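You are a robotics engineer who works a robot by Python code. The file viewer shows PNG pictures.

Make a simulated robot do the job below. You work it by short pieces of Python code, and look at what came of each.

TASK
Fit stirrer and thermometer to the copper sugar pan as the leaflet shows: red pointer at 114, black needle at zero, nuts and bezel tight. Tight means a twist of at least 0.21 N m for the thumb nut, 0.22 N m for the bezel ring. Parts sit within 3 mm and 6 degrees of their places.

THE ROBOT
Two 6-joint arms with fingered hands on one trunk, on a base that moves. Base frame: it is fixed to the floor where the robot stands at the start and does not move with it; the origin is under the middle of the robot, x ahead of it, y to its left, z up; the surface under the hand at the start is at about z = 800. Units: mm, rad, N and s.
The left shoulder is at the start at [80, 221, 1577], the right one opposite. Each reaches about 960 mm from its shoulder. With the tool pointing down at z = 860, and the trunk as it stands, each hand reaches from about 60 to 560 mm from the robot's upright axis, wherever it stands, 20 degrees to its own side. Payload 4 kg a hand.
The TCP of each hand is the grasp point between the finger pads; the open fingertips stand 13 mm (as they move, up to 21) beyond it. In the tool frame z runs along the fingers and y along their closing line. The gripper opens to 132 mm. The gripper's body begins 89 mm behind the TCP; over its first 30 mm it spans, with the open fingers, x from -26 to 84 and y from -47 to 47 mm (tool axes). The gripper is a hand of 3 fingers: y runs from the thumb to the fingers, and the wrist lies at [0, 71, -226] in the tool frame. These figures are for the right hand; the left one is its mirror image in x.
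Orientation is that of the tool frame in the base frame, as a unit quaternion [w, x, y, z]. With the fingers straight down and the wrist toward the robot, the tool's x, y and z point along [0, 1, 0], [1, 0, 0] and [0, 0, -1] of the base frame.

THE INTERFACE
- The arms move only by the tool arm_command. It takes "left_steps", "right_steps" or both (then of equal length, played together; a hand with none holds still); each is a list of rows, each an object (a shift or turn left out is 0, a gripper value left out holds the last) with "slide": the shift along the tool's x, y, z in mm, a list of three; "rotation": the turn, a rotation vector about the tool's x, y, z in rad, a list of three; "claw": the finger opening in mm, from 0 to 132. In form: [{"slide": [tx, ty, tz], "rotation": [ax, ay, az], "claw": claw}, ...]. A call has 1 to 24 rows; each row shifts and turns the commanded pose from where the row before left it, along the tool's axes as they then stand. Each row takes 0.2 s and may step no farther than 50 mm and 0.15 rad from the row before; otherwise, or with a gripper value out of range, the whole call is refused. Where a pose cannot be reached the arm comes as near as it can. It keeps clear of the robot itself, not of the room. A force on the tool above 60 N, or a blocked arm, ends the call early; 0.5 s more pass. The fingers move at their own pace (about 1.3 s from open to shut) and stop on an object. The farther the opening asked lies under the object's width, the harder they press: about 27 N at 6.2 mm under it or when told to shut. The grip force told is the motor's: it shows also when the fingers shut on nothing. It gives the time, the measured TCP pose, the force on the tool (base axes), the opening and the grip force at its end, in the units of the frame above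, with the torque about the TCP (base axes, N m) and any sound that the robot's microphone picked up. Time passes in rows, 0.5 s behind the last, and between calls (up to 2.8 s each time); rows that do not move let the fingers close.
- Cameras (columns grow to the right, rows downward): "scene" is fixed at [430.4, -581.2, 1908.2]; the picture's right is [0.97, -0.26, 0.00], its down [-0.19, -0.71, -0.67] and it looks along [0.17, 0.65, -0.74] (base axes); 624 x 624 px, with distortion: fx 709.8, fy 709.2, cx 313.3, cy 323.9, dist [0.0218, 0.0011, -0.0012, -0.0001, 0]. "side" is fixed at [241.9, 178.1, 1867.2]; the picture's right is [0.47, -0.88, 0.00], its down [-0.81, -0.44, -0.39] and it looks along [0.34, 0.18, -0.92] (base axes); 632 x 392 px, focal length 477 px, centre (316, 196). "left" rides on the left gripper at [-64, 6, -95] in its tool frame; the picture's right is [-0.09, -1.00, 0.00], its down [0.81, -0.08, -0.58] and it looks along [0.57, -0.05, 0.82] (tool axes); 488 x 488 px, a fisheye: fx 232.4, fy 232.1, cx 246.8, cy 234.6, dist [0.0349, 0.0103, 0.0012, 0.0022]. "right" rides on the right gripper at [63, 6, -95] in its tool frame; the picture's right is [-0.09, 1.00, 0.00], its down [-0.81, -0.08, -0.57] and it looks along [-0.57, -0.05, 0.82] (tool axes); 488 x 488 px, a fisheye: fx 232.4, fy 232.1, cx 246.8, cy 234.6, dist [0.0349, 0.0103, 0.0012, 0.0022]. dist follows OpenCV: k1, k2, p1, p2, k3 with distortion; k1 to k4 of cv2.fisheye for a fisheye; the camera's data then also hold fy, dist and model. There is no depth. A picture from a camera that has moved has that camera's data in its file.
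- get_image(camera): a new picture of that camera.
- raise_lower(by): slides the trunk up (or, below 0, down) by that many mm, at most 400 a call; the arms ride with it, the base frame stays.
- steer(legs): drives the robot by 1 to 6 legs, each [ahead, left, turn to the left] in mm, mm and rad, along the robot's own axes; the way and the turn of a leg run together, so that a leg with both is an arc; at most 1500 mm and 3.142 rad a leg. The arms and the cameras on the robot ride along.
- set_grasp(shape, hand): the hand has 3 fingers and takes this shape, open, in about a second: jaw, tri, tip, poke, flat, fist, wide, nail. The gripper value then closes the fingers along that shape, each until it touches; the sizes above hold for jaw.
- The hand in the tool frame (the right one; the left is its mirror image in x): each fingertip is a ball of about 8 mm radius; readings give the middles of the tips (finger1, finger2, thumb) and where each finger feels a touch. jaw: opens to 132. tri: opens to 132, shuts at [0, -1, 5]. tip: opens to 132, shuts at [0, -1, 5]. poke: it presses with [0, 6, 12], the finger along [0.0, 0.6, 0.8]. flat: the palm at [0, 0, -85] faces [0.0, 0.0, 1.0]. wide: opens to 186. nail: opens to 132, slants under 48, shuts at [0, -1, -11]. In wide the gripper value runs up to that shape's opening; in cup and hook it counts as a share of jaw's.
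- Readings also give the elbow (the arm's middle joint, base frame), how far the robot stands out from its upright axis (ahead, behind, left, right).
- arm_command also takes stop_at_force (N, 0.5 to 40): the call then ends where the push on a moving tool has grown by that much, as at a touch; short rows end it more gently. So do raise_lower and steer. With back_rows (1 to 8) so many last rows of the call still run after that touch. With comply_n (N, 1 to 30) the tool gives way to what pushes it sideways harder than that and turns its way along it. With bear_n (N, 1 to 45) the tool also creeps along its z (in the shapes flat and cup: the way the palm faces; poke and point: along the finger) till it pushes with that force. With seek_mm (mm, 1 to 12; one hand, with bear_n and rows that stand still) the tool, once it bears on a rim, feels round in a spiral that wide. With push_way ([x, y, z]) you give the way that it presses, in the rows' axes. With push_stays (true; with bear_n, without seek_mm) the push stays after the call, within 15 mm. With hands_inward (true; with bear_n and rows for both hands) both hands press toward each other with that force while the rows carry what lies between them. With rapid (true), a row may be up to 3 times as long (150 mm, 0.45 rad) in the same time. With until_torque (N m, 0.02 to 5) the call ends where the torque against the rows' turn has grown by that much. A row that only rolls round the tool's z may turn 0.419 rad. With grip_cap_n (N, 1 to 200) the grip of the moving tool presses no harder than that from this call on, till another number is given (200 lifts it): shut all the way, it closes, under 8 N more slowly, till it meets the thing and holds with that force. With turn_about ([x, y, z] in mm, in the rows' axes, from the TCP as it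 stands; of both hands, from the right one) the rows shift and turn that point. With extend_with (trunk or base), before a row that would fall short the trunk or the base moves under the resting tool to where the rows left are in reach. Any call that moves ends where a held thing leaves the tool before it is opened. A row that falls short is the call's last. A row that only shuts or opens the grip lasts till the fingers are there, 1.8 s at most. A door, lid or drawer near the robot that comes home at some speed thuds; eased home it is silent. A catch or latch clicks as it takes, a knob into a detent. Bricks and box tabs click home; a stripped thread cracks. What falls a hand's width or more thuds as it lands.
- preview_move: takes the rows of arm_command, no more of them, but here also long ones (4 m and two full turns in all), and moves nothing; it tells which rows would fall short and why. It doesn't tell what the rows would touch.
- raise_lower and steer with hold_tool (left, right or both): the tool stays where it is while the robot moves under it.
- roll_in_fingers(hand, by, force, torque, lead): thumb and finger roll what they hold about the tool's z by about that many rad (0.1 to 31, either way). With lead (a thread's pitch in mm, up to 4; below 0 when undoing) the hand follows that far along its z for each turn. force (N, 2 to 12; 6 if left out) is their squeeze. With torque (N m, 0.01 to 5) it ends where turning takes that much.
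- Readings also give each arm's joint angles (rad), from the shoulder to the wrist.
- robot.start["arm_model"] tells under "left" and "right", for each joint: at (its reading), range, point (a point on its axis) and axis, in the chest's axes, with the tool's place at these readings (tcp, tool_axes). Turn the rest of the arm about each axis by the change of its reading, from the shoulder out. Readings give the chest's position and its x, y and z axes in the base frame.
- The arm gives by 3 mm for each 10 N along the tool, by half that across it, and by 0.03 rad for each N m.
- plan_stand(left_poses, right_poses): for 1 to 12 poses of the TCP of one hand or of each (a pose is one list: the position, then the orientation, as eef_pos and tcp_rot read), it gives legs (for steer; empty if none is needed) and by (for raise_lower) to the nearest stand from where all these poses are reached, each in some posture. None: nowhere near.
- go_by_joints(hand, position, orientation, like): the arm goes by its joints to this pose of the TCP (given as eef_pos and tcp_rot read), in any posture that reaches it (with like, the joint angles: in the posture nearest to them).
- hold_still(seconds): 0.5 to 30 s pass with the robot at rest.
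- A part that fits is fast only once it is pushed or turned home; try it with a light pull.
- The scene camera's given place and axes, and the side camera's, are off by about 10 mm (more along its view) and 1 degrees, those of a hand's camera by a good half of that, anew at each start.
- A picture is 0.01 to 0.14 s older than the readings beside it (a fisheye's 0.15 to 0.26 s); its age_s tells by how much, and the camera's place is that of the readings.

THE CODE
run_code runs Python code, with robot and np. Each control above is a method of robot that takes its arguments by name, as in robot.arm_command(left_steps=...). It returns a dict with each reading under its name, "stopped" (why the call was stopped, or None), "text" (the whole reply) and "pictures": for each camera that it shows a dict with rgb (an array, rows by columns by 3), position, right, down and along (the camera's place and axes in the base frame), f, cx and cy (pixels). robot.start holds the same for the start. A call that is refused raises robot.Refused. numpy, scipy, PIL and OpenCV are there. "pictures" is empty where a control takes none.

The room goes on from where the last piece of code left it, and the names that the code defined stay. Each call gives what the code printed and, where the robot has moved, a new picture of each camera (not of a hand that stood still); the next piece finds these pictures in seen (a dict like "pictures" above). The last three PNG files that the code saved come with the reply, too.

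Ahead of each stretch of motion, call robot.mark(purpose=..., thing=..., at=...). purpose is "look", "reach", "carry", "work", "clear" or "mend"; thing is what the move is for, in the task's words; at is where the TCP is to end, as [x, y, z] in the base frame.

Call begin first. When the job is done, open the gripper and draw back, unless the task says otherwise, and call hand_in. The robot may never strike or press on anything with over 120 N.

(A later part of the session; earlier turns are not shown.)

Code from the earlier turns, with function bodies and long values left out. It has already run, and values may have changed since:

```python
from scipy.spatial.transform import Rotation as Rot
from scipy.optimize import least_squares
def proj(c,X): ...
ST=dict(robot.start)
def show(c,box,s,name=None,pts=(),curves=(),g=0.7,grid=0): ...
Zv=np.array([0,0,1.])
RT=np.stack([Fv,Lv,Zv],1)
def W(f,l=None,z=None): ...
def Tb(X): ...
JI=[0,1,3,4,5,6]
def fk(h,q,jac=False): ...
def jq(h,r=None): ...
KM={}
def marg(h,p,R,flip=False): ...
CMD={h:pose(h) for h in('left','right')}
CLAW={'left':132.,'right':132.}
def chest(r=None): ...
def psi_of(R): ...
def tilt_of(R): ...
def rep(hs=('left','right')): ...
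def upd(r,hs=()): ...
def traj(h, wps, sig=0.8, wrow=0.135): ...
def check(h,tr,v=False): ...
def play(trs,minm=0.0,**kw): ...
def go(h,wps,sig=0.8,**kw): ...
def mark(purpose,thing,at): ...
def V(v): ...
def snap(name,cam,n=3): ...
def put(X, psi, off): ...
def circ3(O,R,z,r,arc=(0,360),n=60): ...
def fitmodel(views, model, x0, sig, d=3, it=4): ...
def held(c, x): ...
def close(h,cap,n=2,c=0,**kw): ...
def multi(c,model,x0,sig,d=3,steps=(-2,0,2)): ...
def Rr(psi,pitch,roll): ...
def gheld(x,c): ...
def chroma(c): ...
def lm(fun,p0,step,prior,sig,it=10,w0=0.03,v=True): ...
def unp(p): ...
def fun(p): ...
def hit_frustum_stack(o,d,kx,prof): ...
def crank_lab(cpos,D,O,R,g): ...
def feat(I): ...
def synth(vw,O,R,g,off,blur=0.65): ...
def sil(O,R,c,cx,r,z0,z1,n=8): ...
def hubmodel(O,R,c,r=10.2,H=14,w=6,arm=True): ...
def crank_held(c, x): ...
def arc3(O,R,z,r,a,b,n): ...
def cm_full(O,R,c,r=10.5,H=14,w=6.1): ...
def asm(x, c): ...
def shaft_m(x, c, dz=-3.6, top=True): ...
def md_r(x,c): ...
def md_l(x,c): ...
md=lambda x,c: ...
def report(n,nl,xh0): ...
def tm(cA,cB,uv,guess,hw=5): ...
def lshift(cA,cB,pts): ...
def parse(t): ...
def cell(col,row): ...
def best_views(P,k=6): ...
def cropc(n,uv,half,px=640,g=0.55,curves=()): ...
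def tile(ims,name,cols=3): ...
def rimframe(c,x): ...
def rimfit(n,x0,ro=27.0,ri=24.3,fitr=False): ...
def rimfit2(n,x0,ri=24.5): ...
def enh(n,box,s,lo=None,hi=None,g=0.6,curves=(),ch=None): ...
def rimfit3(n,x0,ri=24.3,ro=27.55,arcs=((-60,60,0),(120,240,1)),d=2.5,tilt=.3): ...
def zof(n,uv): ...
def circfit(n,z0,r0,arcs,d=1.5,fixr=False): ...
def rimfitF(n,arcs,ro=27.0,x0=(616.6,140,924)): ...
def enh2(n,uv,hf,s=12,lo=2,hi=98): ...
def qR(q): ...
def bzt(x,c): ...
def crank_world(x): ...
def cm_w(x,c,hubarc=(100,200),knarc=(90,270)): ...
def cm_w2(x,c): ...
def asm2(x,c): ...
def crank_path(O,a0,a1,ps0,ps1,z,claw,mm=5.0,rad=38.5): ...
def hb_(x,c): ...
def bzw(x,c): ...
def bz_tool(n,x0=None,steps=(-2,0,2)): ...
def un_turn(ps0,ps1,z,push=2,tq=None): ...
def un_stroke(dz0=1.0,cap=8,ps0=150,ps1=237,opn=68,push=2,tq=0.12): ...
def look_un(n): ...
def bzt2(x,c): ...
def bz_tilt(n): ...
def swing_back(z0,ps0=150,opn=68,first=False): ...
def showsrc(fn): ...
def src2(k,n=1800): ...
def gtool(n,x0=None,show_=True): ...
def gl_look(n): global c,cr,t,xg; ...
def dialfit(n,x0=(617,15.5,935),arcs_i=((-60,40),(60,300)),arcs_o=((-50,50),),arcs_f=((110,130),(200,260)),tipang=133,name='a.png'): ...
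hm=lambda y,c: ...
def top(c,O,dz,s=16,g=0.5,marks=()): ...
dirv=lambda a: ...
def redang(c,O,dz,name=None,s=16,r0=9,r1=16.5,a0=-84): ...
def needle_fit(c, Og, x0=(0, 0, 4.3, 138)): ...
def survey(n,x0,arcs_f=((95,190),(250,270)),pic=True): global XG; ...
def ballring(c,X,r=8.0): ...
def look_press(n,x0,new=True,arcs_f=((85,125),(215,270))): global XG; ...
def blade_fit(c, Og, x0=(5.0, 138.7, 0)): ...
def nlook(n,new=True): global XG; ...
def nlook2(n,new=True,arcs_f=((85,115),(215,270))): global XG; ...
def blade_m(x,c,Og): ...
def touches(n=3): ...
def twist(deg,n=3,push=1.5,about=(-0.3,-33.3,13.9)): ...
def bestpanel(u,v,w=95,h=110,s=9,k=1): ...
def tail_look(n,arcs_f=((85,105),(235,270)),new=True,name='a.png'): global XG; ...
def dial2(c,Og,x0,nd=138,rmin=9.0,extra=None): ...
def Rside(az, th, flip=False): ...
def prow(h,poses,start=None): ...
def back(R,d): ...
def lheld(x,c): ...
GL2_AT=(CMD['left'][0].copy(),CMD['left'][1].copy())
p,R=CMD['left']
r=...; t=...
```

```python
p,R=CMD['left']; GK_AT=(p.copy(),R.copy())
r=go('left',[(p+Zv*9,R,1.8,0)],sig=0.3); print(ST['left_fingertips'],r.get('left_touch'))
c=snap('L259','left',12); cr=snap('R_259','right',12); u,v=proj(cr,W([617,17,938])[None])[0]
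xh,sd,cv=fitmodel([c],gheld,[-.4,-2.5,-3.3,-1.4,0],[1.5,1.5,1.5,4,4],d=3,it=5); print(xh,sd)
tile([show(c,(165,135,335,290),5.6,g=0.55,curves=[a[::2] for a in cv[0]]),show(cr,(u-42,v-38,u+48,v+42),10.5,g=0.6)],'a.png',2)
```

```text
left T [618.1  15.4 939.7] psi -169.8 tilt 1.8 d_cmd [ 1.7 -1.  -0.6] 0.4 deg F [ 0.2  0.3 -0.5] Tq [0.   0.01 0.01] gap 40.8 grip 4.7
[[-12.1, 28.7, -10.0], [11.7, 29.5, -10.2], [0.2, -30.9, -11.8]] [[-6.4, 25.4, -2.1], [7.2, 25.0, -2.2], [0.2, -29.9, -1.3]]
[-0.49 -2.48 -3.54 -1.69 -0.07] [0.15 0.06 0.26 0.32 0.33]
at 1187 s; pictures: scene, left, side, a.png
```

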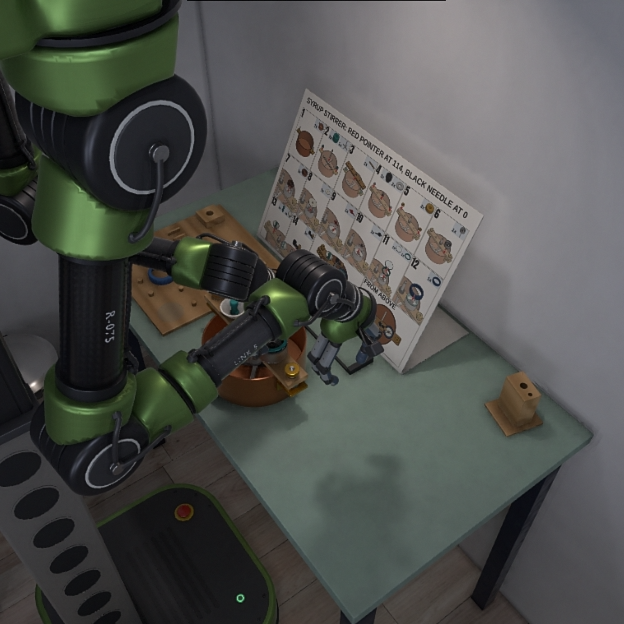

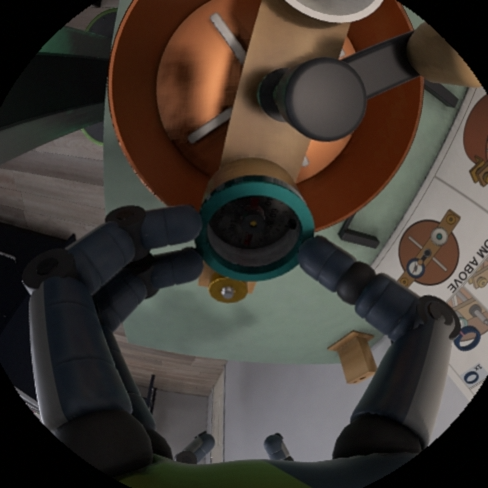

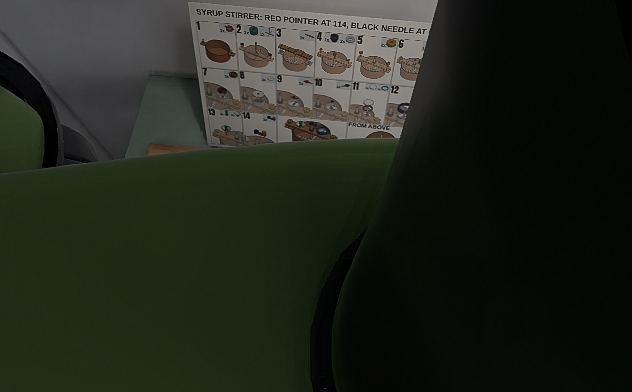

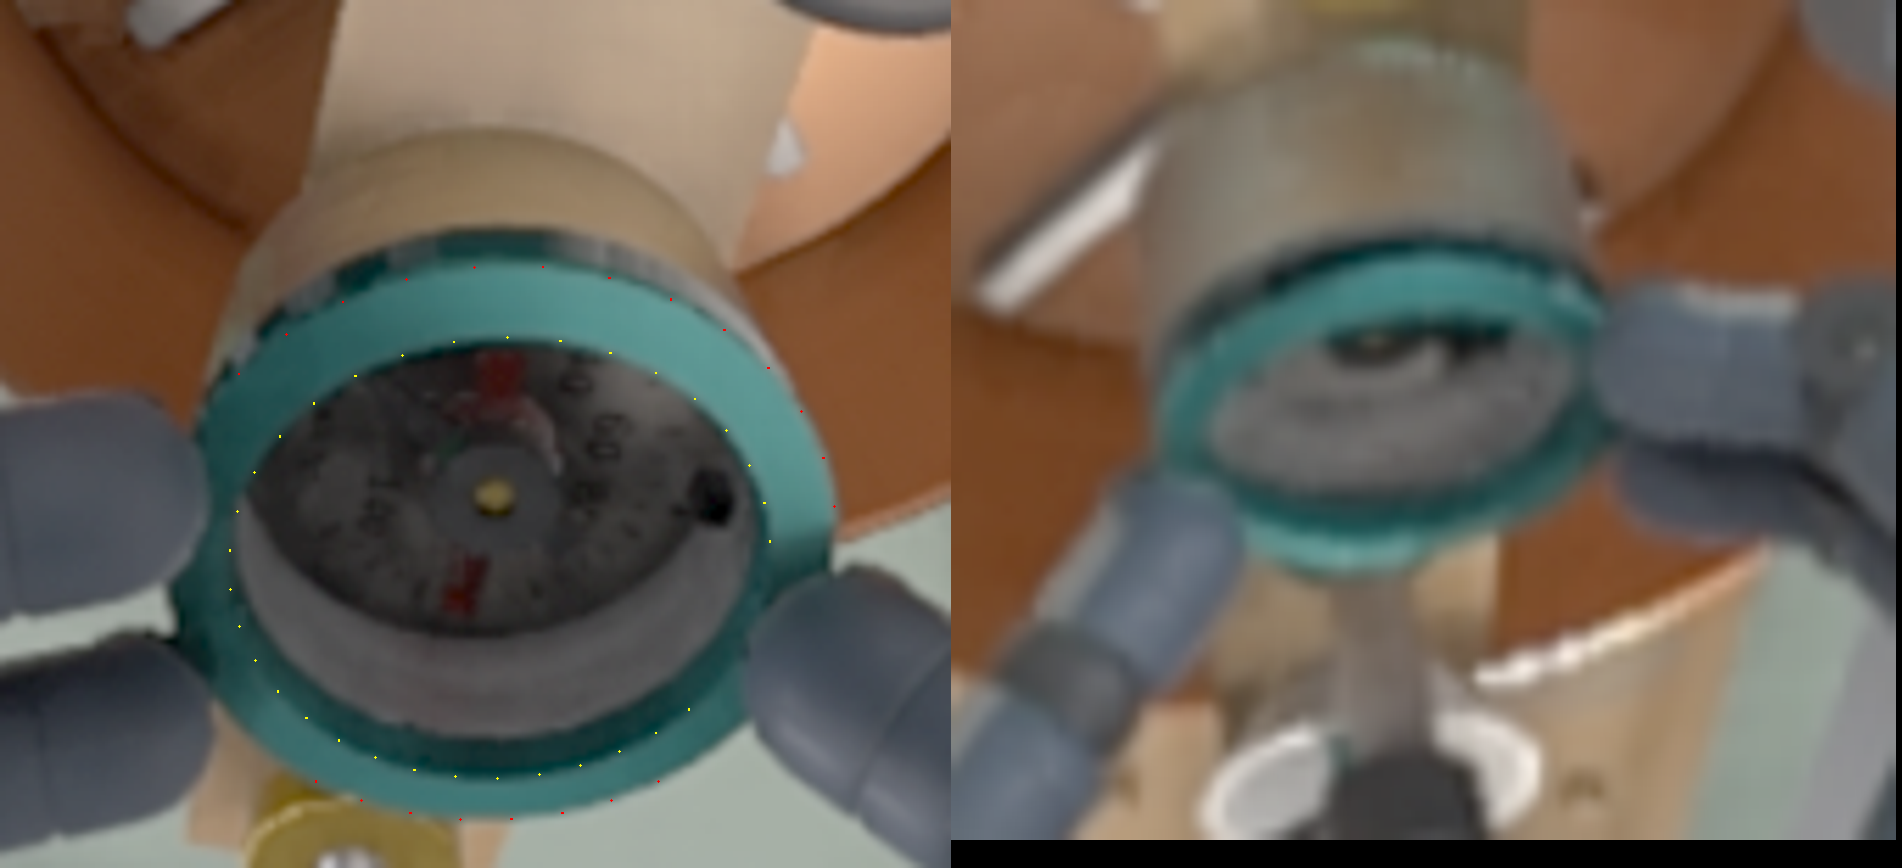

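```python
p,R=CMD['left']; Rq=Rr(218,1.5,0.3); pk=GL2_AT[0]+Zv*7.0
wps=[(p+W(-1,1,22),R,9,0),(W(610,22,992),R,22,0),(W(592,90,1006),Rr(198,1.4,.3),32,0),(W(555,215,988),Rr(208,1.4,.3),32,0),(W(546,290,905),Rr(215,1.4,.3),30,0),(pk+Zv*35,Rq,20,0),(pk+Zv*10,Rq,9,0)]
tr=traj('left',wps,0.9); print(len(tr),check('left',tr))
mark('mend','teal gasket ring',pk)
r=play({'left':tr},minm=0.05); print(ST['left_fingertips'],r.get('left_touch'))
c=snap('L260','left',12); cq=chroma(c)
xh,sd,cv=fitmodel([c],gheld,xh,[1.5,1.5,1.5,4,4],d=3,it=5); print(xh,sd)
Xgl=Tb(GL2_AT[0]+GL2_AT[1]@np.array([-0.77,-2.69,-4.97])); print(Xgl,Tb(held(c,xh)[0]))
tile([show(c,(165,140,335,295),5.6,g=0.55,curves=[proj(c,circ3(W(Xgl),RT,0,28,n=36)[0])]),show(cq,(165,140,335,295),5.6,g=1)],'a.png',2)
```

```text
22 0.41186699357762135
left T [548.2 300.5 826.6] psi -141.5 tilt 1.6 d_cmd [ 0.5 -1.1  0.6] 0.5 deg F [-0.7 -0.6  0.1] Tq [ 0.02 -0.01  0.03] gap 41.0 grip 5.1
[[-12.1, 28.7, -10.0], [11.7, 29.5, -10.2], [0.2, -30.9, -11.8]] [[-6.4, 25.1, -1.7], [6.5, 24.7, -1.9], [-0.3, -29.9, -1.6]]
[-0.79 -2.32 -3.4  -1.34  0.67] [0.14 0.05 0.24 0.31 0.33]
[549.21 303.78 814.04] [548.92 303.62 829.46]
at 1192 s; pictures: scene, left, side, a.png
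```

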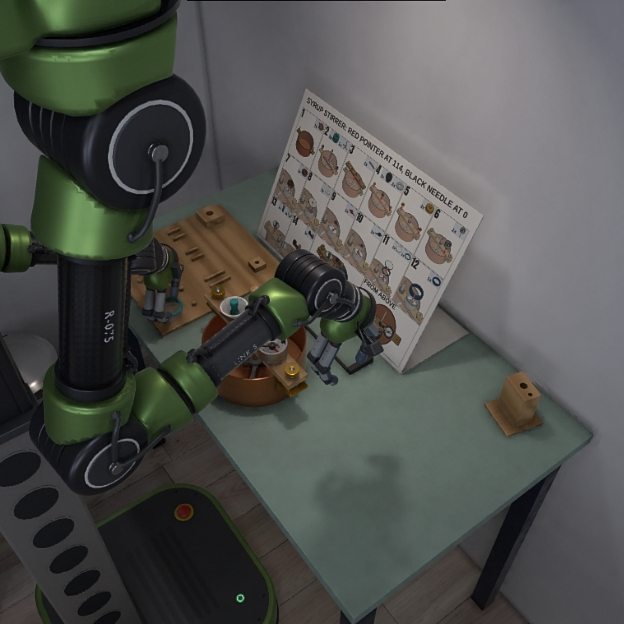

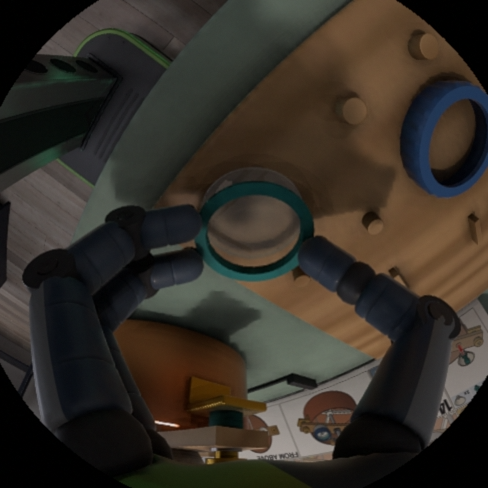

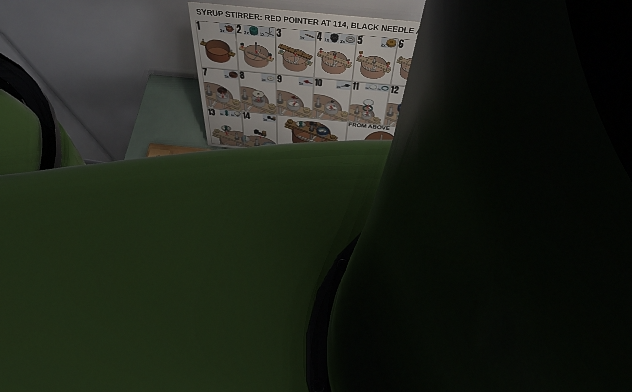

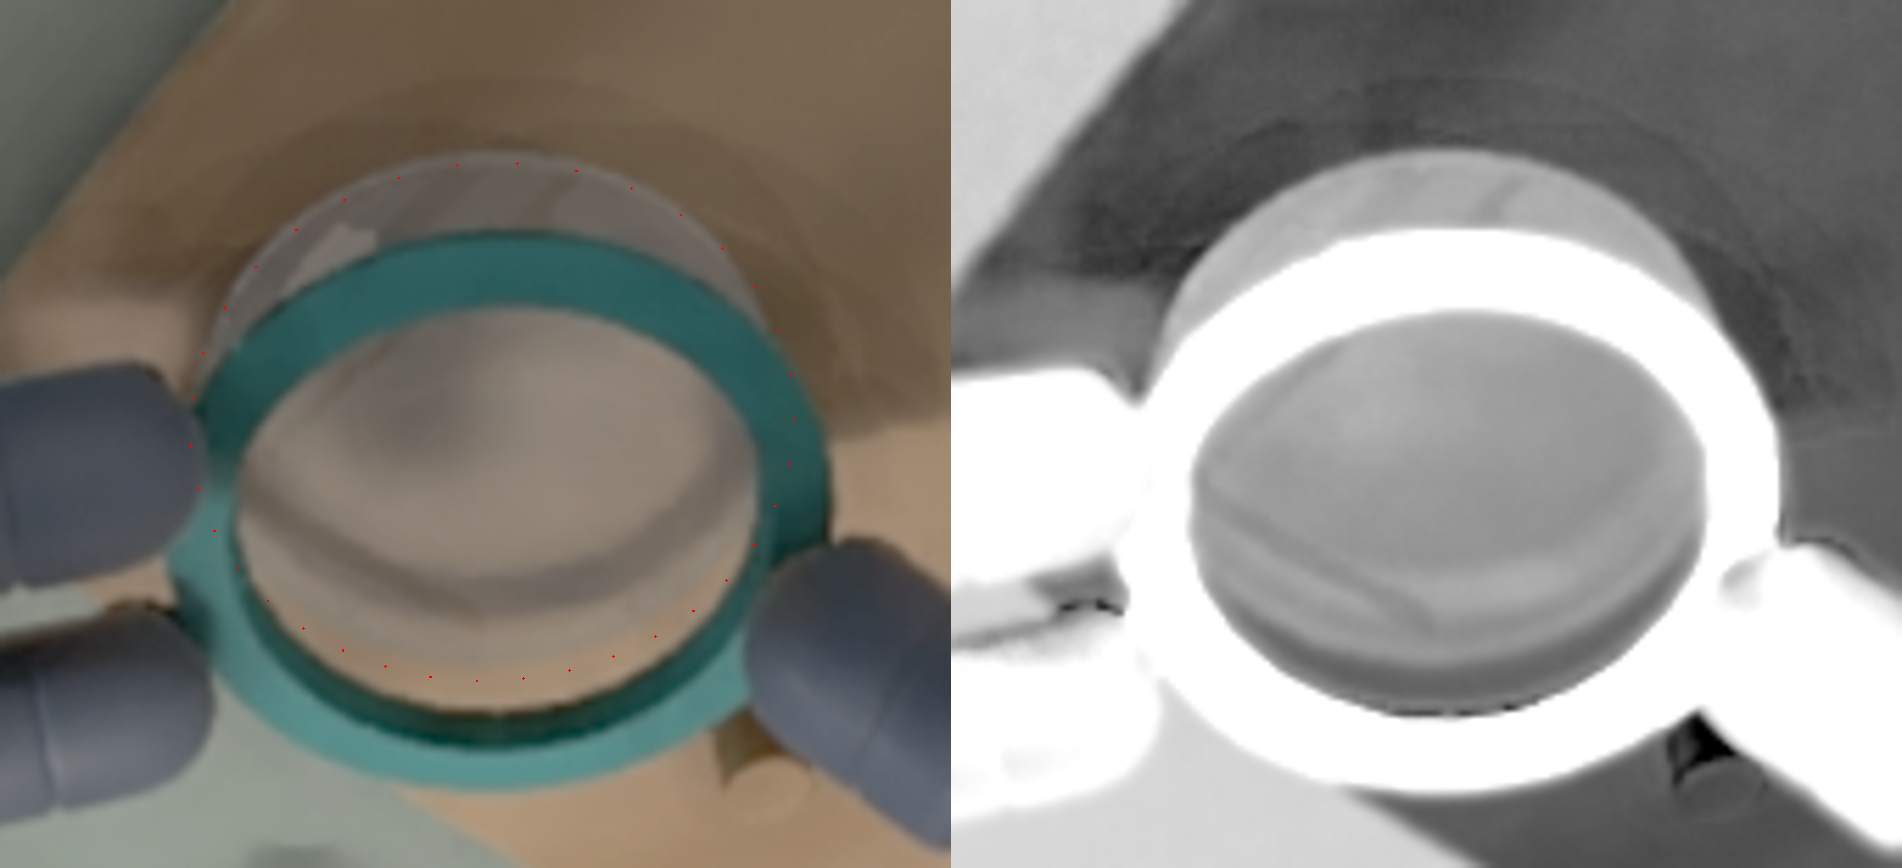

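```python
a0=psi_of(c['tool'][1])-90
s,xl,sd,cvl=multi(cq,lambda x,c:[circ3(W(x[:3]),RT,-2.2,27.95,[(a0-50,a0+50)],n=72),circ3(W(x[:3]),RT,0,27.95,[(a0+135,a0+230)],n=72)],Xgl-[0,0,2],[2,2,2],d=3,steps=(-1,0,1)); print(xl,sd)
d=Tb(held(c,xh)[0])-[0,0,5.6]-xl; print('gasket bottom - glass top',d)
if abs(d[0])<3 and abs(d[1])<3 and 7<d[2]<15:
    p,R=CMD['left']; p1=p-W(d[0],d[1],d[2]-0.3)
    r=go('left',[(p1+Zv*3,R,3,0),(p1,R,1.5,0)],sig=0.4,stop_at_force=2); print(ST['left_fingertips'],r.get('left_touch'))
    c=snap('L261','left',12); cq=chroma(c)
    xh,sd,cv=fitmodel([c],gheld,xh,[1.5,1.5,1.5,4,4],d=3,it=5); print(xh,sd)
    tile([show(c,(165,140,335,295),5.6,g=0.55,curves=[proj(c,circ3(W(xl),RT,-2.2,28,n=36)[0])]),show(cq,(165,140,335,295),5.6,g=1)],'a.png',2)
```

```text
[549.34 303.32 810.91] [0.12 0.1  0.21]
gasket bottom - glass top [-0.42  0.29 12.95]
STOPPED: stopped in row 7 (left hand): the force on the tool changed by as much as was asked; the commanded pose now lies on the row's line, as far along as the tool got
left T [548.3 300.5 816.3] psi -141.7 tilt 1.6 d_cmd [0. 0. 0.] 0.0 deg F [-0.1  0.2  1.6] Tq [-0.02 -0.    0.01] gap 41.1 grip 5.3
[[-12.1, 28.7, -10.0], [11.7, 29.5, -10.2], [0.2, -30.9, -11.8]] [[-6.9, 25.2, -1.8], [7.2, 25.2, -2.8], [-0.4, -30.4, -2.4]]
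[-1.13 -2.38 -3.88 -1.19  0.24] [0.12 0.05 0.21 0.3  0.3 ]
at 1194 s; pictures: scene, left, side, a.png
```

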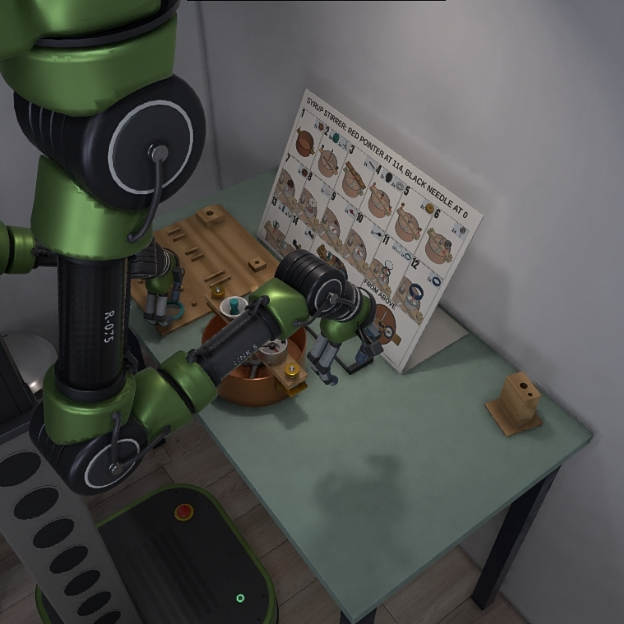

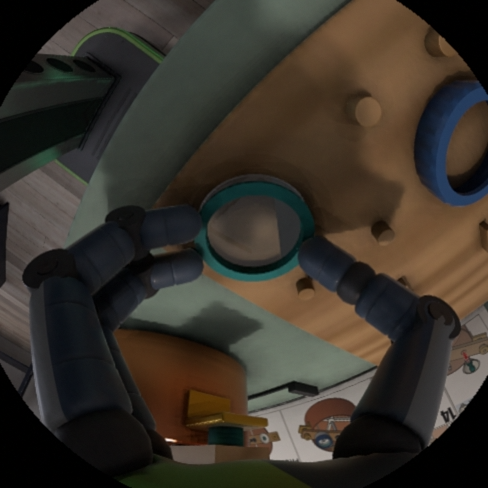

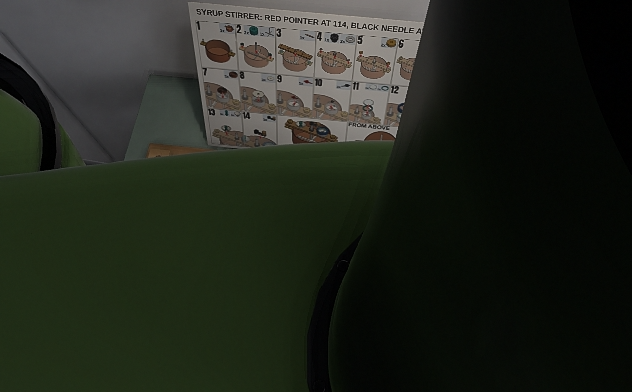

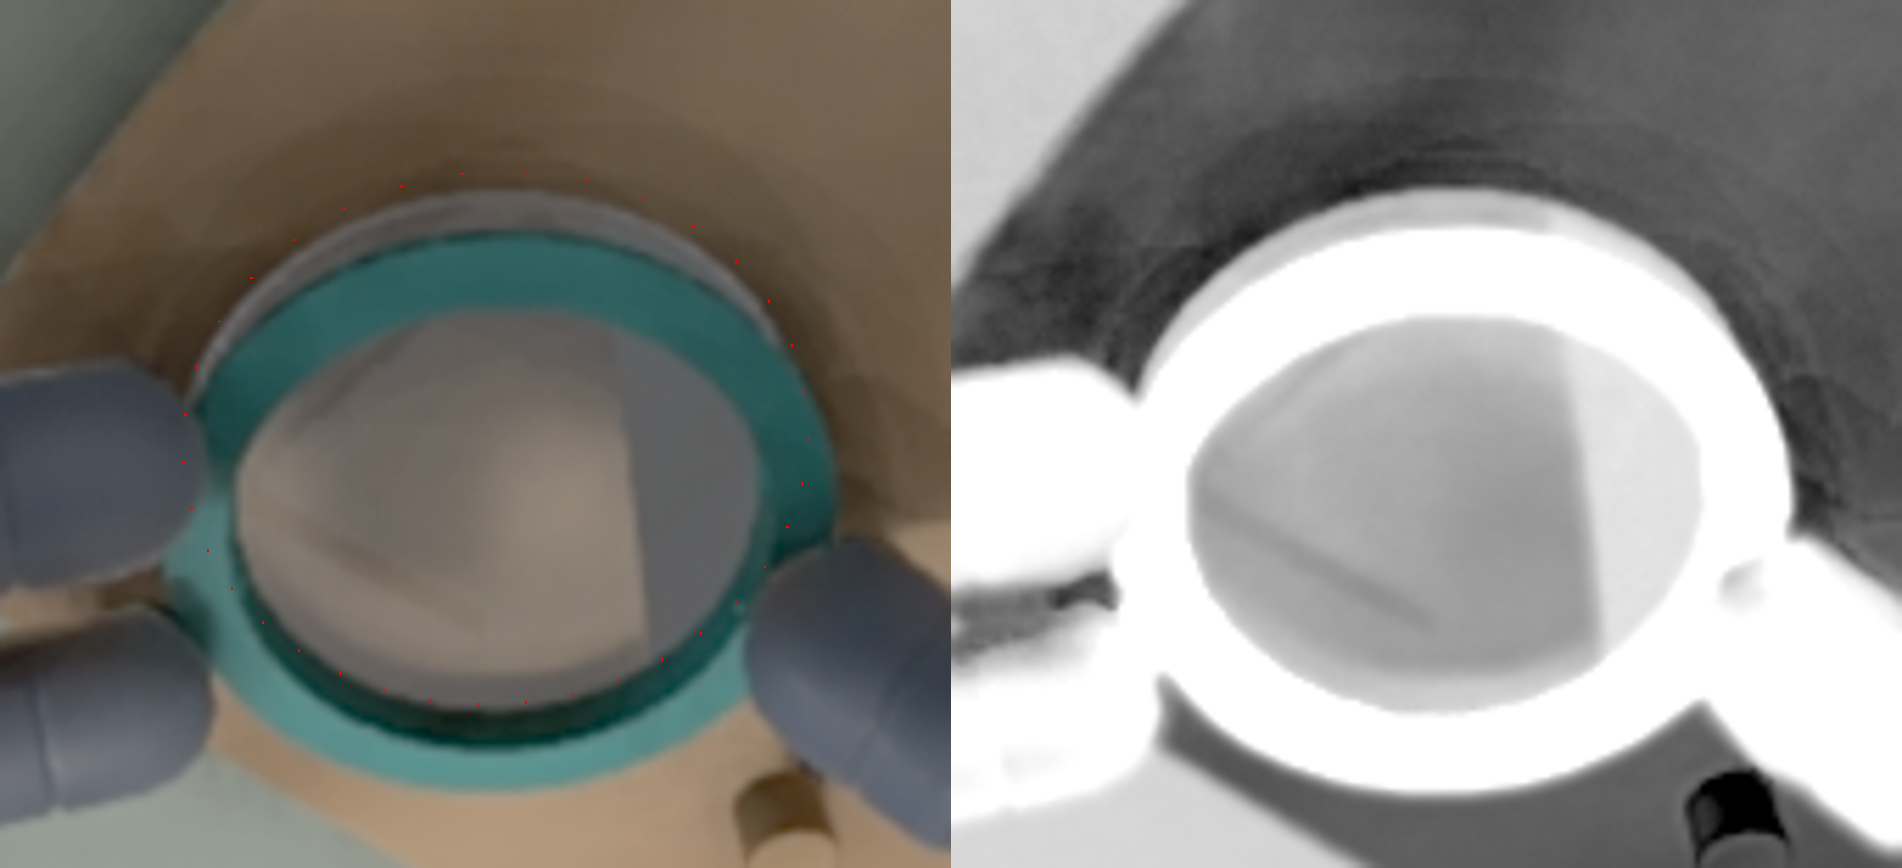

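```python
pc,Rc=chest(); print(JI); print(ST['right_joint angles']); print(KM['right']['L'].round(2))
q0=jq('right'); print(q0)
def qsol(p,R,flip): return marg('right',(p-pc)@Rc,Rc.T@R,flip)
pHold=W(617.5,16,920.5)
for az,th in ((270,75),(270,80),(262,75),(278,75),(270,70)):
    R_=Rside(az,th)
    print(az,th,[ (round(m,2),np.round(q,2)) for m,q in (qsol(pHold-R_[:,2]*d,R_,True) for d in (100,0))])
RH=Rside(270,75)
m,q1=qsol(pHold-RH[:,2]*110+Zv*10,RH,True)
for s in np.linspace(0,1,11):
    P_,RR,J,pts=fk('right',q0+(q1-q0)*s,True); P_=pc+Rc@P_; RR=Rc@RR
    print('%.1f'%s,'tcp',Tb(P_).round(0),'z',Tb(RR[:,2]).round(2),'cam',Tb(P_+RR@np.array([75,6,-95])).round(0),'wrist',Tb(pc+Rc@pts[4]).round(0),'elbow',Tb(pc+Rc@pts[2]).round(0))
print(Tb(pc))
```

```text
[0, 1, 3, 4, 5, 6]
[-0.133, -0.412, 0.0, 2.133, -0.112, -1.035, -2.962]
[[-1.87  1.87]
 [-1.15  2.16]
 [ 0.03  2.57]
 [-2.86  2.86]
 [-2.01  2.01]
 [-3.    3.  ]]
[-0.13 -0.41  2.13 -0.11 -1.03 -2.96]
270 75 [(np.float64(0.69), array([ 0.53, -0.23,  1.27, -1.66,  1.32, -0.67])), (np.float64(0.85), array([ 0.1 , -0.26,  1.19, -1.36,  0.96, -0.8 ]))]
270 80 [(np.float64(0.63), array([ 0.55, -0.17,  1.11, -1.6 ,  1.38, -0.73])), (np.float64(0.67), array([ 0.12, -0.21,  1.08, -1.28,  1.05, -0.85]))]
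262 75 [(np.float64(0.76), array([ 0.59, -0.33,  1.35, -1.61,  1.25, -0.69])), (np.float64(0.83), array([ 0.05, -0.33,  1.24, -1.2 ,  0.82, -0.88]))]
278 75 [(np.float64(0.62), array([ 0.47, -0.12,  1.18, -1.7 ,  1.39, -0.67])), (np.float64(0.75), array([ 0.12, -0.18,  1.13, -1.48,  1.09, -0.77]))]
270 70 [(np.float64(0.75), array([ 0.5 , -0.29,  1.41, -1.73,  1.26, -0.62])), (np.float64(0.86), array([ 0.07, -0.29,  1.3 , -1.45,  0.88, -0.75]))]
0.0 tcp [ 649. -153. 1013.] z [-0.    0.01 -1.  ] cam [ 640. -228. 1108.] wrist [ 578. -152. 1239.] elbow [ 237. -195. 1225.]
0.1 tcp [ 699. -183. 1008.] z [ 0.2   0.01 -0.98] cam [ 657. -255. 1096.] wrist [ 586. -168. 1215.] elbow [ 243. -186. 1223.]
0.2 tcp [ 743. -210. 1011.] z [ 0.4  -0.   -0.92] cam [ 675. -278. 1085.] wrist [ 592. -184. 1191.] elbow [ 249. -179. 1221.]
0.3 tcp [ 776. -226. 1019.] z [ 0.57  0.02 -0.82] cam [ 693. -294. 1075.] wrist [ 594. -201. 1168.] elbow [ 255. -172. 1219.]
0.4 tcp [ 799. -229. 1026.] z [ 0.69  0.09 -0.72] cam [ 710. -302. 1064.] wrist [ 595. -218. 1145.] elbow [ 262. -166. 1218.]
0.5 tcp [ 808. -217. 1026.] z [ 0.75  0.21 -0.62] cam [ 724. -301. 1049.] wrist [ 592. -236. 1122.] elbow [ 270. -161. 1216.]
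0.6 tcp [ 801. -193. 1018.] z [ 0.73  0.38 -0.56] cam [ 729. -290. 1027.] wrist [ 587. -252. 1100.] elbow [ 277. -158. 1215.]
0.7 tcp [ 778. -162. 1001.] z [ 0.64  0.57 -0.52] cam [ 724. -271.  999.] wrist [ 580. -268. 1078.] elbow [ 285. -155. 1213.]
0.8 tcp [ 737. -131.  981.] z [ 0.46  0.75 -0.47] cam [ 703. -247.  966.] wrist [ 571. -282. 1057.] elbow [ 293. -153. 1212.]
0.9 tcp [ 681. -106.  965.] z [ 0.24  0.89 -0.39] cam [ 665. -222.  934.] wrist [ 560. -295. 1037.] elbow [ 300. -152. 1211.]
1.0 tcp [617. -89. 959.] z [-0.    0.97 -0.26] cam [ 611. -200.  911.] wrist [ 547. -307. 1017.] elbow [ 308. -152. 1210.]
[ 276.69   43.09 1583.6 ]
at 1194 s; pictures: none, as the robot has not moved
```

```python
for az in (225,240,255,270,285):
    for th in (55,65,75,85):
        R_=Rside(az,th,True)
        print(az,th,[ (round(float(m),2),None if q is None else np.round(q,2)) for m,q in (qsol(pHold-R_[:,2]*d,R_,False) for d in (100,0))])
```

```text
225 55 [(0.3, array([ 0.31, -0.6 ,  1.84,  1.03, -1.71, -0.01])), (0.68, array([-0.1 , -0.4 ,  1.55,  1.17, -1.33,  0.07]))]
225 65 [(0.19, array([ 0.51, -0.56,  1.66,  1.04, -1.82, -0.32])), (0.64, array([-0.02, -0.38,  1.42,  1.31, -1.36, -0.2 ]))]
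225 75 [(0.09, array([ 0.67, -0.48,  1.43,  1.03, -1.92, -0.6 ])), (0.58, array([ 0.04, -0.33,  1.25,  1.43, -1.43, -0.47]))]
225 85 [(0.04, array([ 0.75, -0.35,  1.13,  1.01, -1.97, -0.87])), (0.49, array([ 0.07, -0.25,  1.02,  1.53, -1.52, -0.74]))]
240 55 [(0.02, array([ 0.33, -0.42,  1.75,  0.92, -1.98, -0.1 ])), (0.38, array([-0.01, -0.28,  1.47,  1.05, -1.63, -0.04]))]
240 65 [(-0.03, array([ 0.47, -0.37,  1.56,  0.94, -2.03, -0.37])), (0.35, array([ 0.06, -0.26,  1.33,  1.14, -1.66, -0.27]))]
240 75 [(-0.06, array([ 0.57, -0.29,  1.32,  0.93, -2.07, -0.62])), (0.3, array([ 0.12, -0.2 ,  1.15,  1.22, -1.7 , -0.5 ]))]
240 85 [(-0.07, array([ 0.62, -0.16,  0.99,  0.91, -2.07, -0.89])), (0.25, array([ 0.14, -0.1 ,  0.9 ,  1.29, -1.75, -0.76]))]
255 55 [(-0.16, array([ 0.28, -0.24,  1.61,  0.83, -2.17, -0.21])), (0.16, array([-0.01, -0.15,  1.36,  0.93, -1.85, -0.16]))]
255 65 [(-0.18, array([ 0.38, -0.18,  1.41,  0.83, -2.19, -0.45])), (0.14, array([ 0.06, -0.11,  1.2 ,  1.  , -1.87, -0.37]))]
255 75 [(-0.18, array([ 0.45, -0.09,  1.14,  0.82, -2.18, -0.69])), (0.12, array([ 0.11, -0.04,  1.  ,  1.06, -1.89, -0.59]))]
255 85 [(-0.13, array([ 0.48,  0.06,  0.74,  0.78, -2.13, -0.98])), (0.1, array([ 0.13,  0.08,  0.68,  1.09, -1.9 , -0.85]))]
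270 55 [(-0.29, array([ 0.2 , -0.06,  1.45,  0.7 , -2.3 , -0.36])), (0.0, array([-0.04, -0.02,  1.22,  0.8 , -2.01, -0.31]))]
270 65 [(-0.28, array([ 0.27,  0.01,  1.22,  0.7 , -2.28, -0.58])), (-0.01, array([ 0.01,  0.04,  1.04,  0.85, -2.01, -0.5 ]))]
270 75 [(-0.23, array([ 0.33,  0.13,  0.89,  0.67, -2.24, -0.83])), (-0.0, array([ 0.05,  0.14,  0.77,  0.88, -2.01, -0.73]))]
270 85 [(-1.0, None), (-1.0, None)]
285 55 [(-0.36, array([ 0.1 ,  0.11,  1.25,  0.53, -2.37, -0.56])), (-0.1, array([-0.1 ,  0.12,  1.06,  0.64, -2.11, -0.49]))]
285 65 [(-0.31, array([ 0.16,  0.21,  0.96,  0.52, -2.32, -0.77])), (-0.09, array([-0.05,  0.21,  0.82,  0.67, -2.09, -0.68]))]
285 75 [(-0.13, array([ 0.2 ,  0.45,  0.38,  0.45, -2.14, -1.06])), (0.01, array([-0.02,  0.43,  0.31,  0.65, -1.97, -0.97]))]
285 85 [(-1.0, None), (-1.0, None)]
at 1194 s; pictures: none, as the robot has not moved
```

```python
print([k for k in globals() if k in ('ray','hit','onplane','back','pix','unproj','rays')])
cs=V('S250')
def onf(c,uv,f0):
    s=least_squares(lambda x:proj(c,W([f0,x[0],x[1]])[None])[0]-np.array(uv),[0,900]); return s.x.round(0)
print(onf(cs,(402,373),840),onf(cs,(483,215),840),onf(cs,(306,90),840))
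def jpath(q0,q1,v=False):
    out=[]
    for s in np.linspace(0,1,21):
        P_,RR,J,pts=fk('right',q0+(q1-q0)*s,True); P_=pc+Rc@P_; RR=Rc@RR
        pts_=np.array([Tb(P_+RR@np.array(a)) for a in ([0,50,13],[0,-50,13],[28,70,-50],[-28,70,-50],[0,-70,-50],[84,47,-89],[84,-47,-89],[-26,47,-89],[-26,-47,-89])])
        out.append(pts_)
        if v and round(s*20)%2==0: print('%.1f'%s,'tcp',Tb(P_).round(0),'z',Tb(RR[:,2]).round(2),'wrist',Tb(pc+Rc@pts[4]).round(0),'elbow',Tb(pc+Rc@pts[2]).round(0))
    o=np.concatenate(out); return o[:,0].max(),o[:,2].min(),o[:,1].max(),o[:,1].min()
for X,az,th in [((617,-89,959),270,75),((600,-130,965),262,75),((580,-140,970),255,75),((560,-150,975),250,72),((540,-160,985),245,70),((580,-170,985),262,70),((560,-200,985),262,70),((590,-110,990),245,60)]:
    m,q1=qsol(W(X),Rside(az,th),True); print(X,az,th,round(m,2),q1.round(2),np.round(jpath(q0,q1)))
```

```text
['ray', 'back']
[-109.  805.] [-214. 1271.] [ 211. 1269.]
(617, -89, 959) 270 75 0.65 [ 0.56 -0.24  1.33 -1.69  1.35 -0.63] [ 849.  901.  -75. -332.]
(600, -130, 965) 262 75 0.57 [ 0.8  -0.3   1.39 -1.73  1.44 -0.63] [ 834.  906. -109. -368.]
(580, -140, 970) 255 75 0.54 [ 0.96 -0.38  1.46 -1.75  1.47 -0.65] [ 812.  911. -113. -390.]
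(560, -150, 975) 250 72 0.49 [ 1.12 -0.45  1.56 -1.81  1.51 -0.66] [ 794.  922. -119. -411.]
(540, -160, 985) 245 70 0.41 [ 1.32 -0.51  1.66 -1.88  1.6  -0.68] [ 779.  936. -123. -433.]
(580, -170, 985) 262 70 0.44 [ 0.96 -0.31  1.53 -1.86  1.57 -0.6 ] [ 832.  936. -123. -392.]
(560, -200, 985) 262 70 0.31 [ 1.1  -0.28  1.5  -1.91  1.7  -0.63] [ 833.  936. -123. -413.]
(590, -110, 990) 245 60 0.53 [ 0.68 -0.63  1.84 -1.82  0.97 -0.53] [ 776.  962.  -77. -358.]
at 1194 s; pictures: none, as the robot has not moved
```

```python
GK2_AT=(CMD['left'][0].copy(),CMD['left'][1].copy())
p1=W(590,-110,990); R1=Rside(245,60); m,q1=qsol(p1,R1,True); print(jpath(q0,q1,True))
mark('mend','thermometer case',p1)
r=upd(robot.set_grasp(shape='jaw',hand='right')); CLAW['right']=132; print(ST['right_finger_gap'])
qq=Rot.from_matrix(R1).as_quat()
try:
    r=upd(robot.go_by_joints(hand='right',position=[float(x) for x in p1],orientation=[float(x) for x in (qq[3],qq[0],qq[1],qq[2])],like=[float(x) for x in (q1[0],q1[1],0,q1[2],q1[3],q1[4],q1[5])]))
    CMD['right']=(p1,R1); rep(); print(ST['right_joint angles'],Tb(chest()[0]))
except robot.Refused as e: print('refused',e)
```

```text
0.0 tcp [ 649. -153. 1013.] z [-0.    0.01 -1.  ] wrist [ 578. -152. 1239.] elbow [ 237. -195. 1225.]
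0.1 tcp [ 681. -191. 1015.] z [ 0.18 -0.01 -0.98] wrist [ 573. -171. 1224.] elbow [ 229. -186. 1227.]
0.2 tcp [ 706. -225. 1024.] z [ 0.37 -0.03 -0.93] wrist [ 564. -189. 1209.] elbow [ 221. -175. 1230.]
0.3 tcp [ 725. -250. 1038.] z [ 0.53 -0.05 -0.85] wrist [ 554. -205. 1195.] elbow [ 215. -164. 1233.]
0.4 tcp [ 735. -262. 1051.] z [ 0.66 -0.03 -0.75] wrist [ 542. -219. 1180.] elbow [ 209. -151. 1236.]
0.5 tcp [ 737. -258. 1059.] z [ 0.74  0.05 -0.67] wrist [ 528. -232. 1167.] elbow [ 205. -138. 1239.]
0.6 tcp [ 729. -241. 1057.] z [ 0.77  0.16 -0.62] wrist [ 512. -242. 1153.] elbow [ 202. -123. 1242.]
0.7 tcp [ 710. -214. 1046.] z [ 0.74  0.32 -0.59] wrist [ 496. -249. 1140.] elbow [ 201. -108. 1246.]
0.8 tcp [ 680. -180. 1028.] z [ 0.66  0.48 -0.58] wrist [ 479. -254. 1127.] elbow [ 201.  -93. 1249.]
0.9 tcp [ 639. -144. 1007.] z [ 0.52  0.64 -0.56] wrist [ 461. -256. 1115.] elbow [ 203.  -76. 1253.]
1.0 tcp [ 590. -109.  990.] z [ 0.37  0.78 -0.5 ] wrist [ 443. -256. 1103.] elbow [ 206.  -60. 1257.]
(np.float64(776.4291216622477), np.float64(961.5951493712298), np.float64(-77.18998677618964), np.float64(-358.3135121904482))
131.9
refused it found no way there; nothing moved
at 1195 s; pictures: scene, right, side
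```

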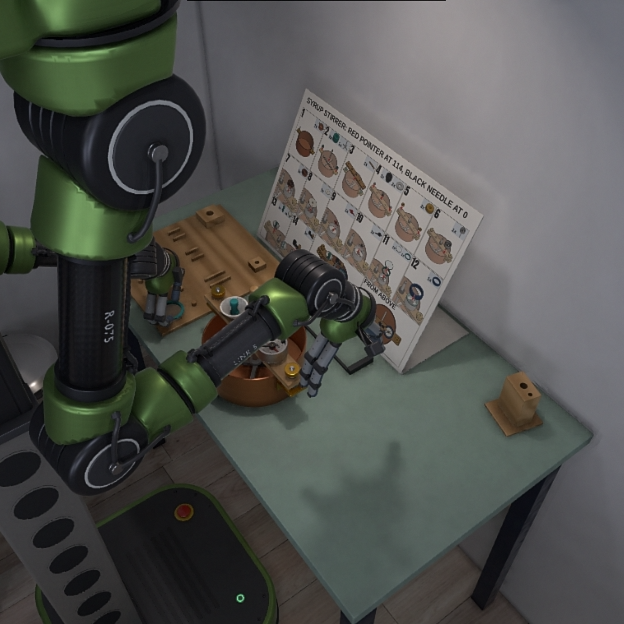

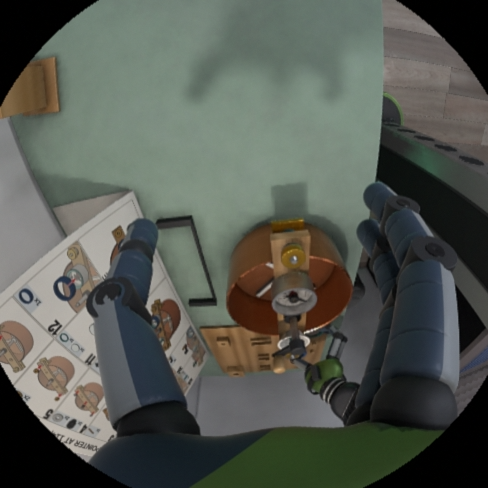

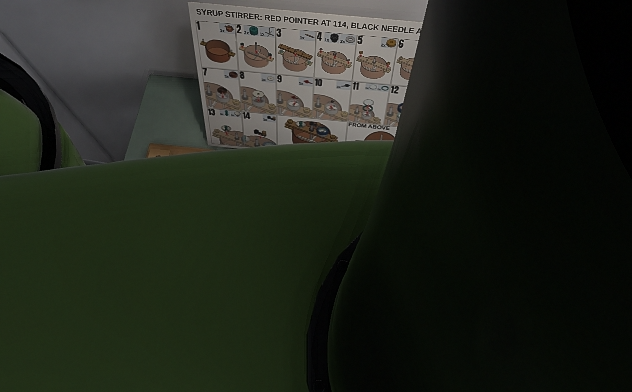

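```python
pc,Rc=chest(); q0=jq('right')
m,qe=qsol(W(600,-105,970),Rside(260,70),True); print(qe.round(2)); print(jpath(q0,qe,True))
q1=q0+(qe-q0)*0.8; P_,RR=fk('right',q1); p1=pc+Rc@P_; R1=Rc@RR; print(q1.round(2),Tb(p1))
qq=Rot.from_matrix(R1).as_quat()
mark('mend','thermometer case',p1)
try:
    r=upd(robot.go_by_joints(hand='right',position=[float(x) for x in p1],orientation=[float(x) for x in (qq[3],qq[0],qq[1],qq[2])],like=[float(x) for x in (q1[0],q1[1],0,q1[2],q1[3],q1[4],q1[5])]))
    CMD['right']=(p1,R1); rep(); print(ST['right_joint angles'],Tb(chest()[0]))
except robot.Refused as e: print('refused',e)
```

```text
[ 0.69 -0.4   1.54 -1.74  1.28 -0.61]
0.0 tcp [ 649. -153. 1013.] z [-0.    0.01 -1.  ] wrist [ 578. -152. 1239.] elbow [ 237. -195. 1224.]
0.1 tcp [ 693. -189. 1012.] z [ 0.2  -0.   -0.98] wrist [ 581. -171. 1219.] elbow [ 237. -185. 1224.]
0.2 tcp [ 730. -222. 1019.] z [ 0.4  -0.02 -0.92] wrist [ 580. -190. 1199.] elbow [ 237. -176. 1224.]
0.3 tcp [ 758. -244. 1030.] z [ 0.57 -0.02 -0.82] wrist [ 577. -208. 1179.] elbow [ 239. -166. 1224.]
0.4 tcp [ 775. -252. 1041.] z [ 0.7   0.03 -0.72] wrist [ 572. -226. 1159.] elbow [ 241. -157. 1224.]
0.5 tcp [ 780. -245. 1044.] z [ 0.77  0.13 -0.63] wrist [ 563. -243. 1139.] elbow [ 244. -148. 1224.]
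0.6 tcp [ 772. -225. 1037.] z [ 0.77  0.29 -0.57] wrist [ 553. -259. 1120.] elbow [ 247. -140. 1224.]
0.7 tcp [ 749. -195. 1021.] z [ 0.7   0.47 -0.54] wrist [ 540. -272. 1101.] elbow [ 251. -131. 1223.]
0.8 tcp [ 711. -162. 1000.] z [ 0.56  0.65 -0.51] wrist [ 526. -284. 1083.] elbow [ 256. -123. 1223.]
0.9 tcp [ 660. -131.  980.] z [ 0.37  0.81 -0.45] wrist [ 510. -293. 1064.] elbow [ 262. -116. 1223.]
1.0 tcp [ 600. -103.  970.] z [ 0.16  0.93 -0.34] wrist [ 494. -300. 1047.] elbow [ 268. -109. 1223.]
(np.float64(820.2620500989383), np.float64(921.2046881992924), np.float64(-82.63208194018556), np.float64(-353.2033631323906))
[ 0.53 -0.4   1.66 -1.41  0.82 -1.08] [ 711.39 -162.3   999.84]
left T [548.7 302.  815.9] psi -141.7 tilt 1.6 d_cmd [ 0.4  1.6 -0.4] 0.0 deg F [-0.1 -1.6  0.9] Tq [-0.01  0.    0.01] gap 41.2 grip 5.1
right T [ 709.8 -162.2  999.4] psi 156.4 tilt 59.4 d_cmd [-1.6  0.1 -0.4] 0.1 deg F [ 0.1 -1.1  0.1] Tq [-0.    0.02  0.02] gap 131.9 grip 0.1
[0.539, -0.403, 0.0, 1.663, -1.417, 0.831, -1.075] [ 276.56   43.03 1583.6 ]
at 1198 s; pictures: scene, right, side
```

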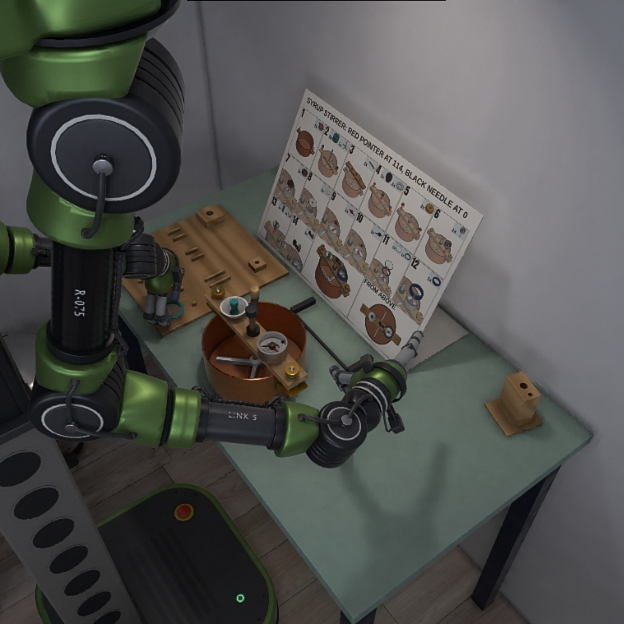

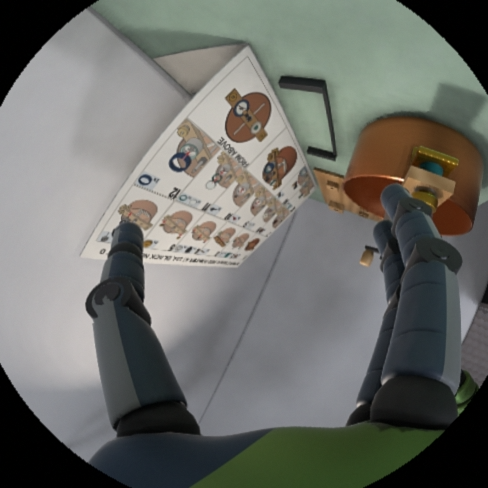

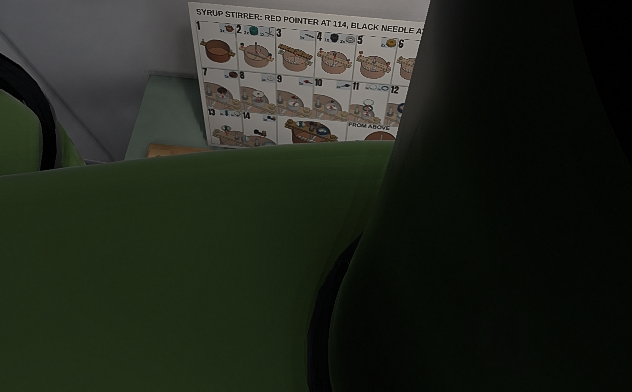

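```python
FLIP={'left':False,'right':True}
def check(h,tr,v=False):
    pc,Rc=chest(); ms=[]
    for p,R,c in tr:
        m,q=marg(h,(p-pc)@Rc,Rc.T@R,FLIP[h]); ms.append(m)
        if v: print(Tb(p).round(0),'%.0f %.0f'%(psi_of(R),tilt_of(R)),'%.2f'%m,q)
    return min(ms)
RH=Rside(270,75); pHold=W(617.5,11.2,920.6)
RL=Rr(228,-8.5,8.5); pPin,_=put((617.5,16,929),RL,(-6.5,-2.3,-5.5))
r=upd(robot.arm_command(left_steps=[{'claw':48}])); CLAW['left']=48; print(r.get('left_touch'))
p,R=CMD['left']
trl=traj('left',[(p+Zv*12,R,6,48),(W(546,287,900),Rr(219,1.4,.3),28,40),(W(555,215,985),Rr(222,0,2),34,24),(W(590,95,1008),Rr(226,-5,5),34,12),(pPin+W(-3,6,72),RL,24,10),(pPin+Zv*48,RL,12,10)],0.9)
trr=traj('right',[(W(660,-128,978),Rside(255,66),16,100),(pHold-RH[:,2]*105,RH,16,76),(pHold-RH[:,2]*45,RH,12,74)],0.9)
print(len(trl),check('left',trl),len(trr),check('right',trr))
mark('mend','thermometer case',trr[-1][0])
r=play({'left':trl,'right':trr},minm=0.05); print(ST['left_fingertips'],ST['right_fingertips'],r.get('left_touch'),r.get('right_touch'))
c=snap('L262','left',12); cr=snap('R_262','right',12)
tile([show(c,(100,60,400,360),3.2,g=0.6),show(cr,(100,60,400,360),3.2,g=0.6)],'a.png',2)
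```

```text
None
20 0.3399796782458093 16 0.6877113813684543
left T [619.9   8.8 973.3] psi -132.8 tilt 11.9 d_cmd [-0.9 -0.1  0.4] 0.3 deg F [0.4 0.6 0. ] Tq [ 0.   -0.02 -0.01] gap 10.5 grip 0.0
right T [617.6 -33.6 932.6] psi 179.9 tilt 74.9 d_cmd [ 0.1 -1.3  0.4] 0.1 deg F [-0.3 -0.2  0.5] Tq [-0.01  0.   -0.01] gap 73.5 grip 0.0
[[-12.6, 13.3, -11.6], [12.4, 13.3, -10.6], [-1.0, -13.5, -12.0]] [[12.0, 44.9, 5.1], [-12.1, 45.5, 5.3], [0.4, -45.6, 4.1]] None None
at 1203 s; pictures: scene, right, left, side, a.png
```

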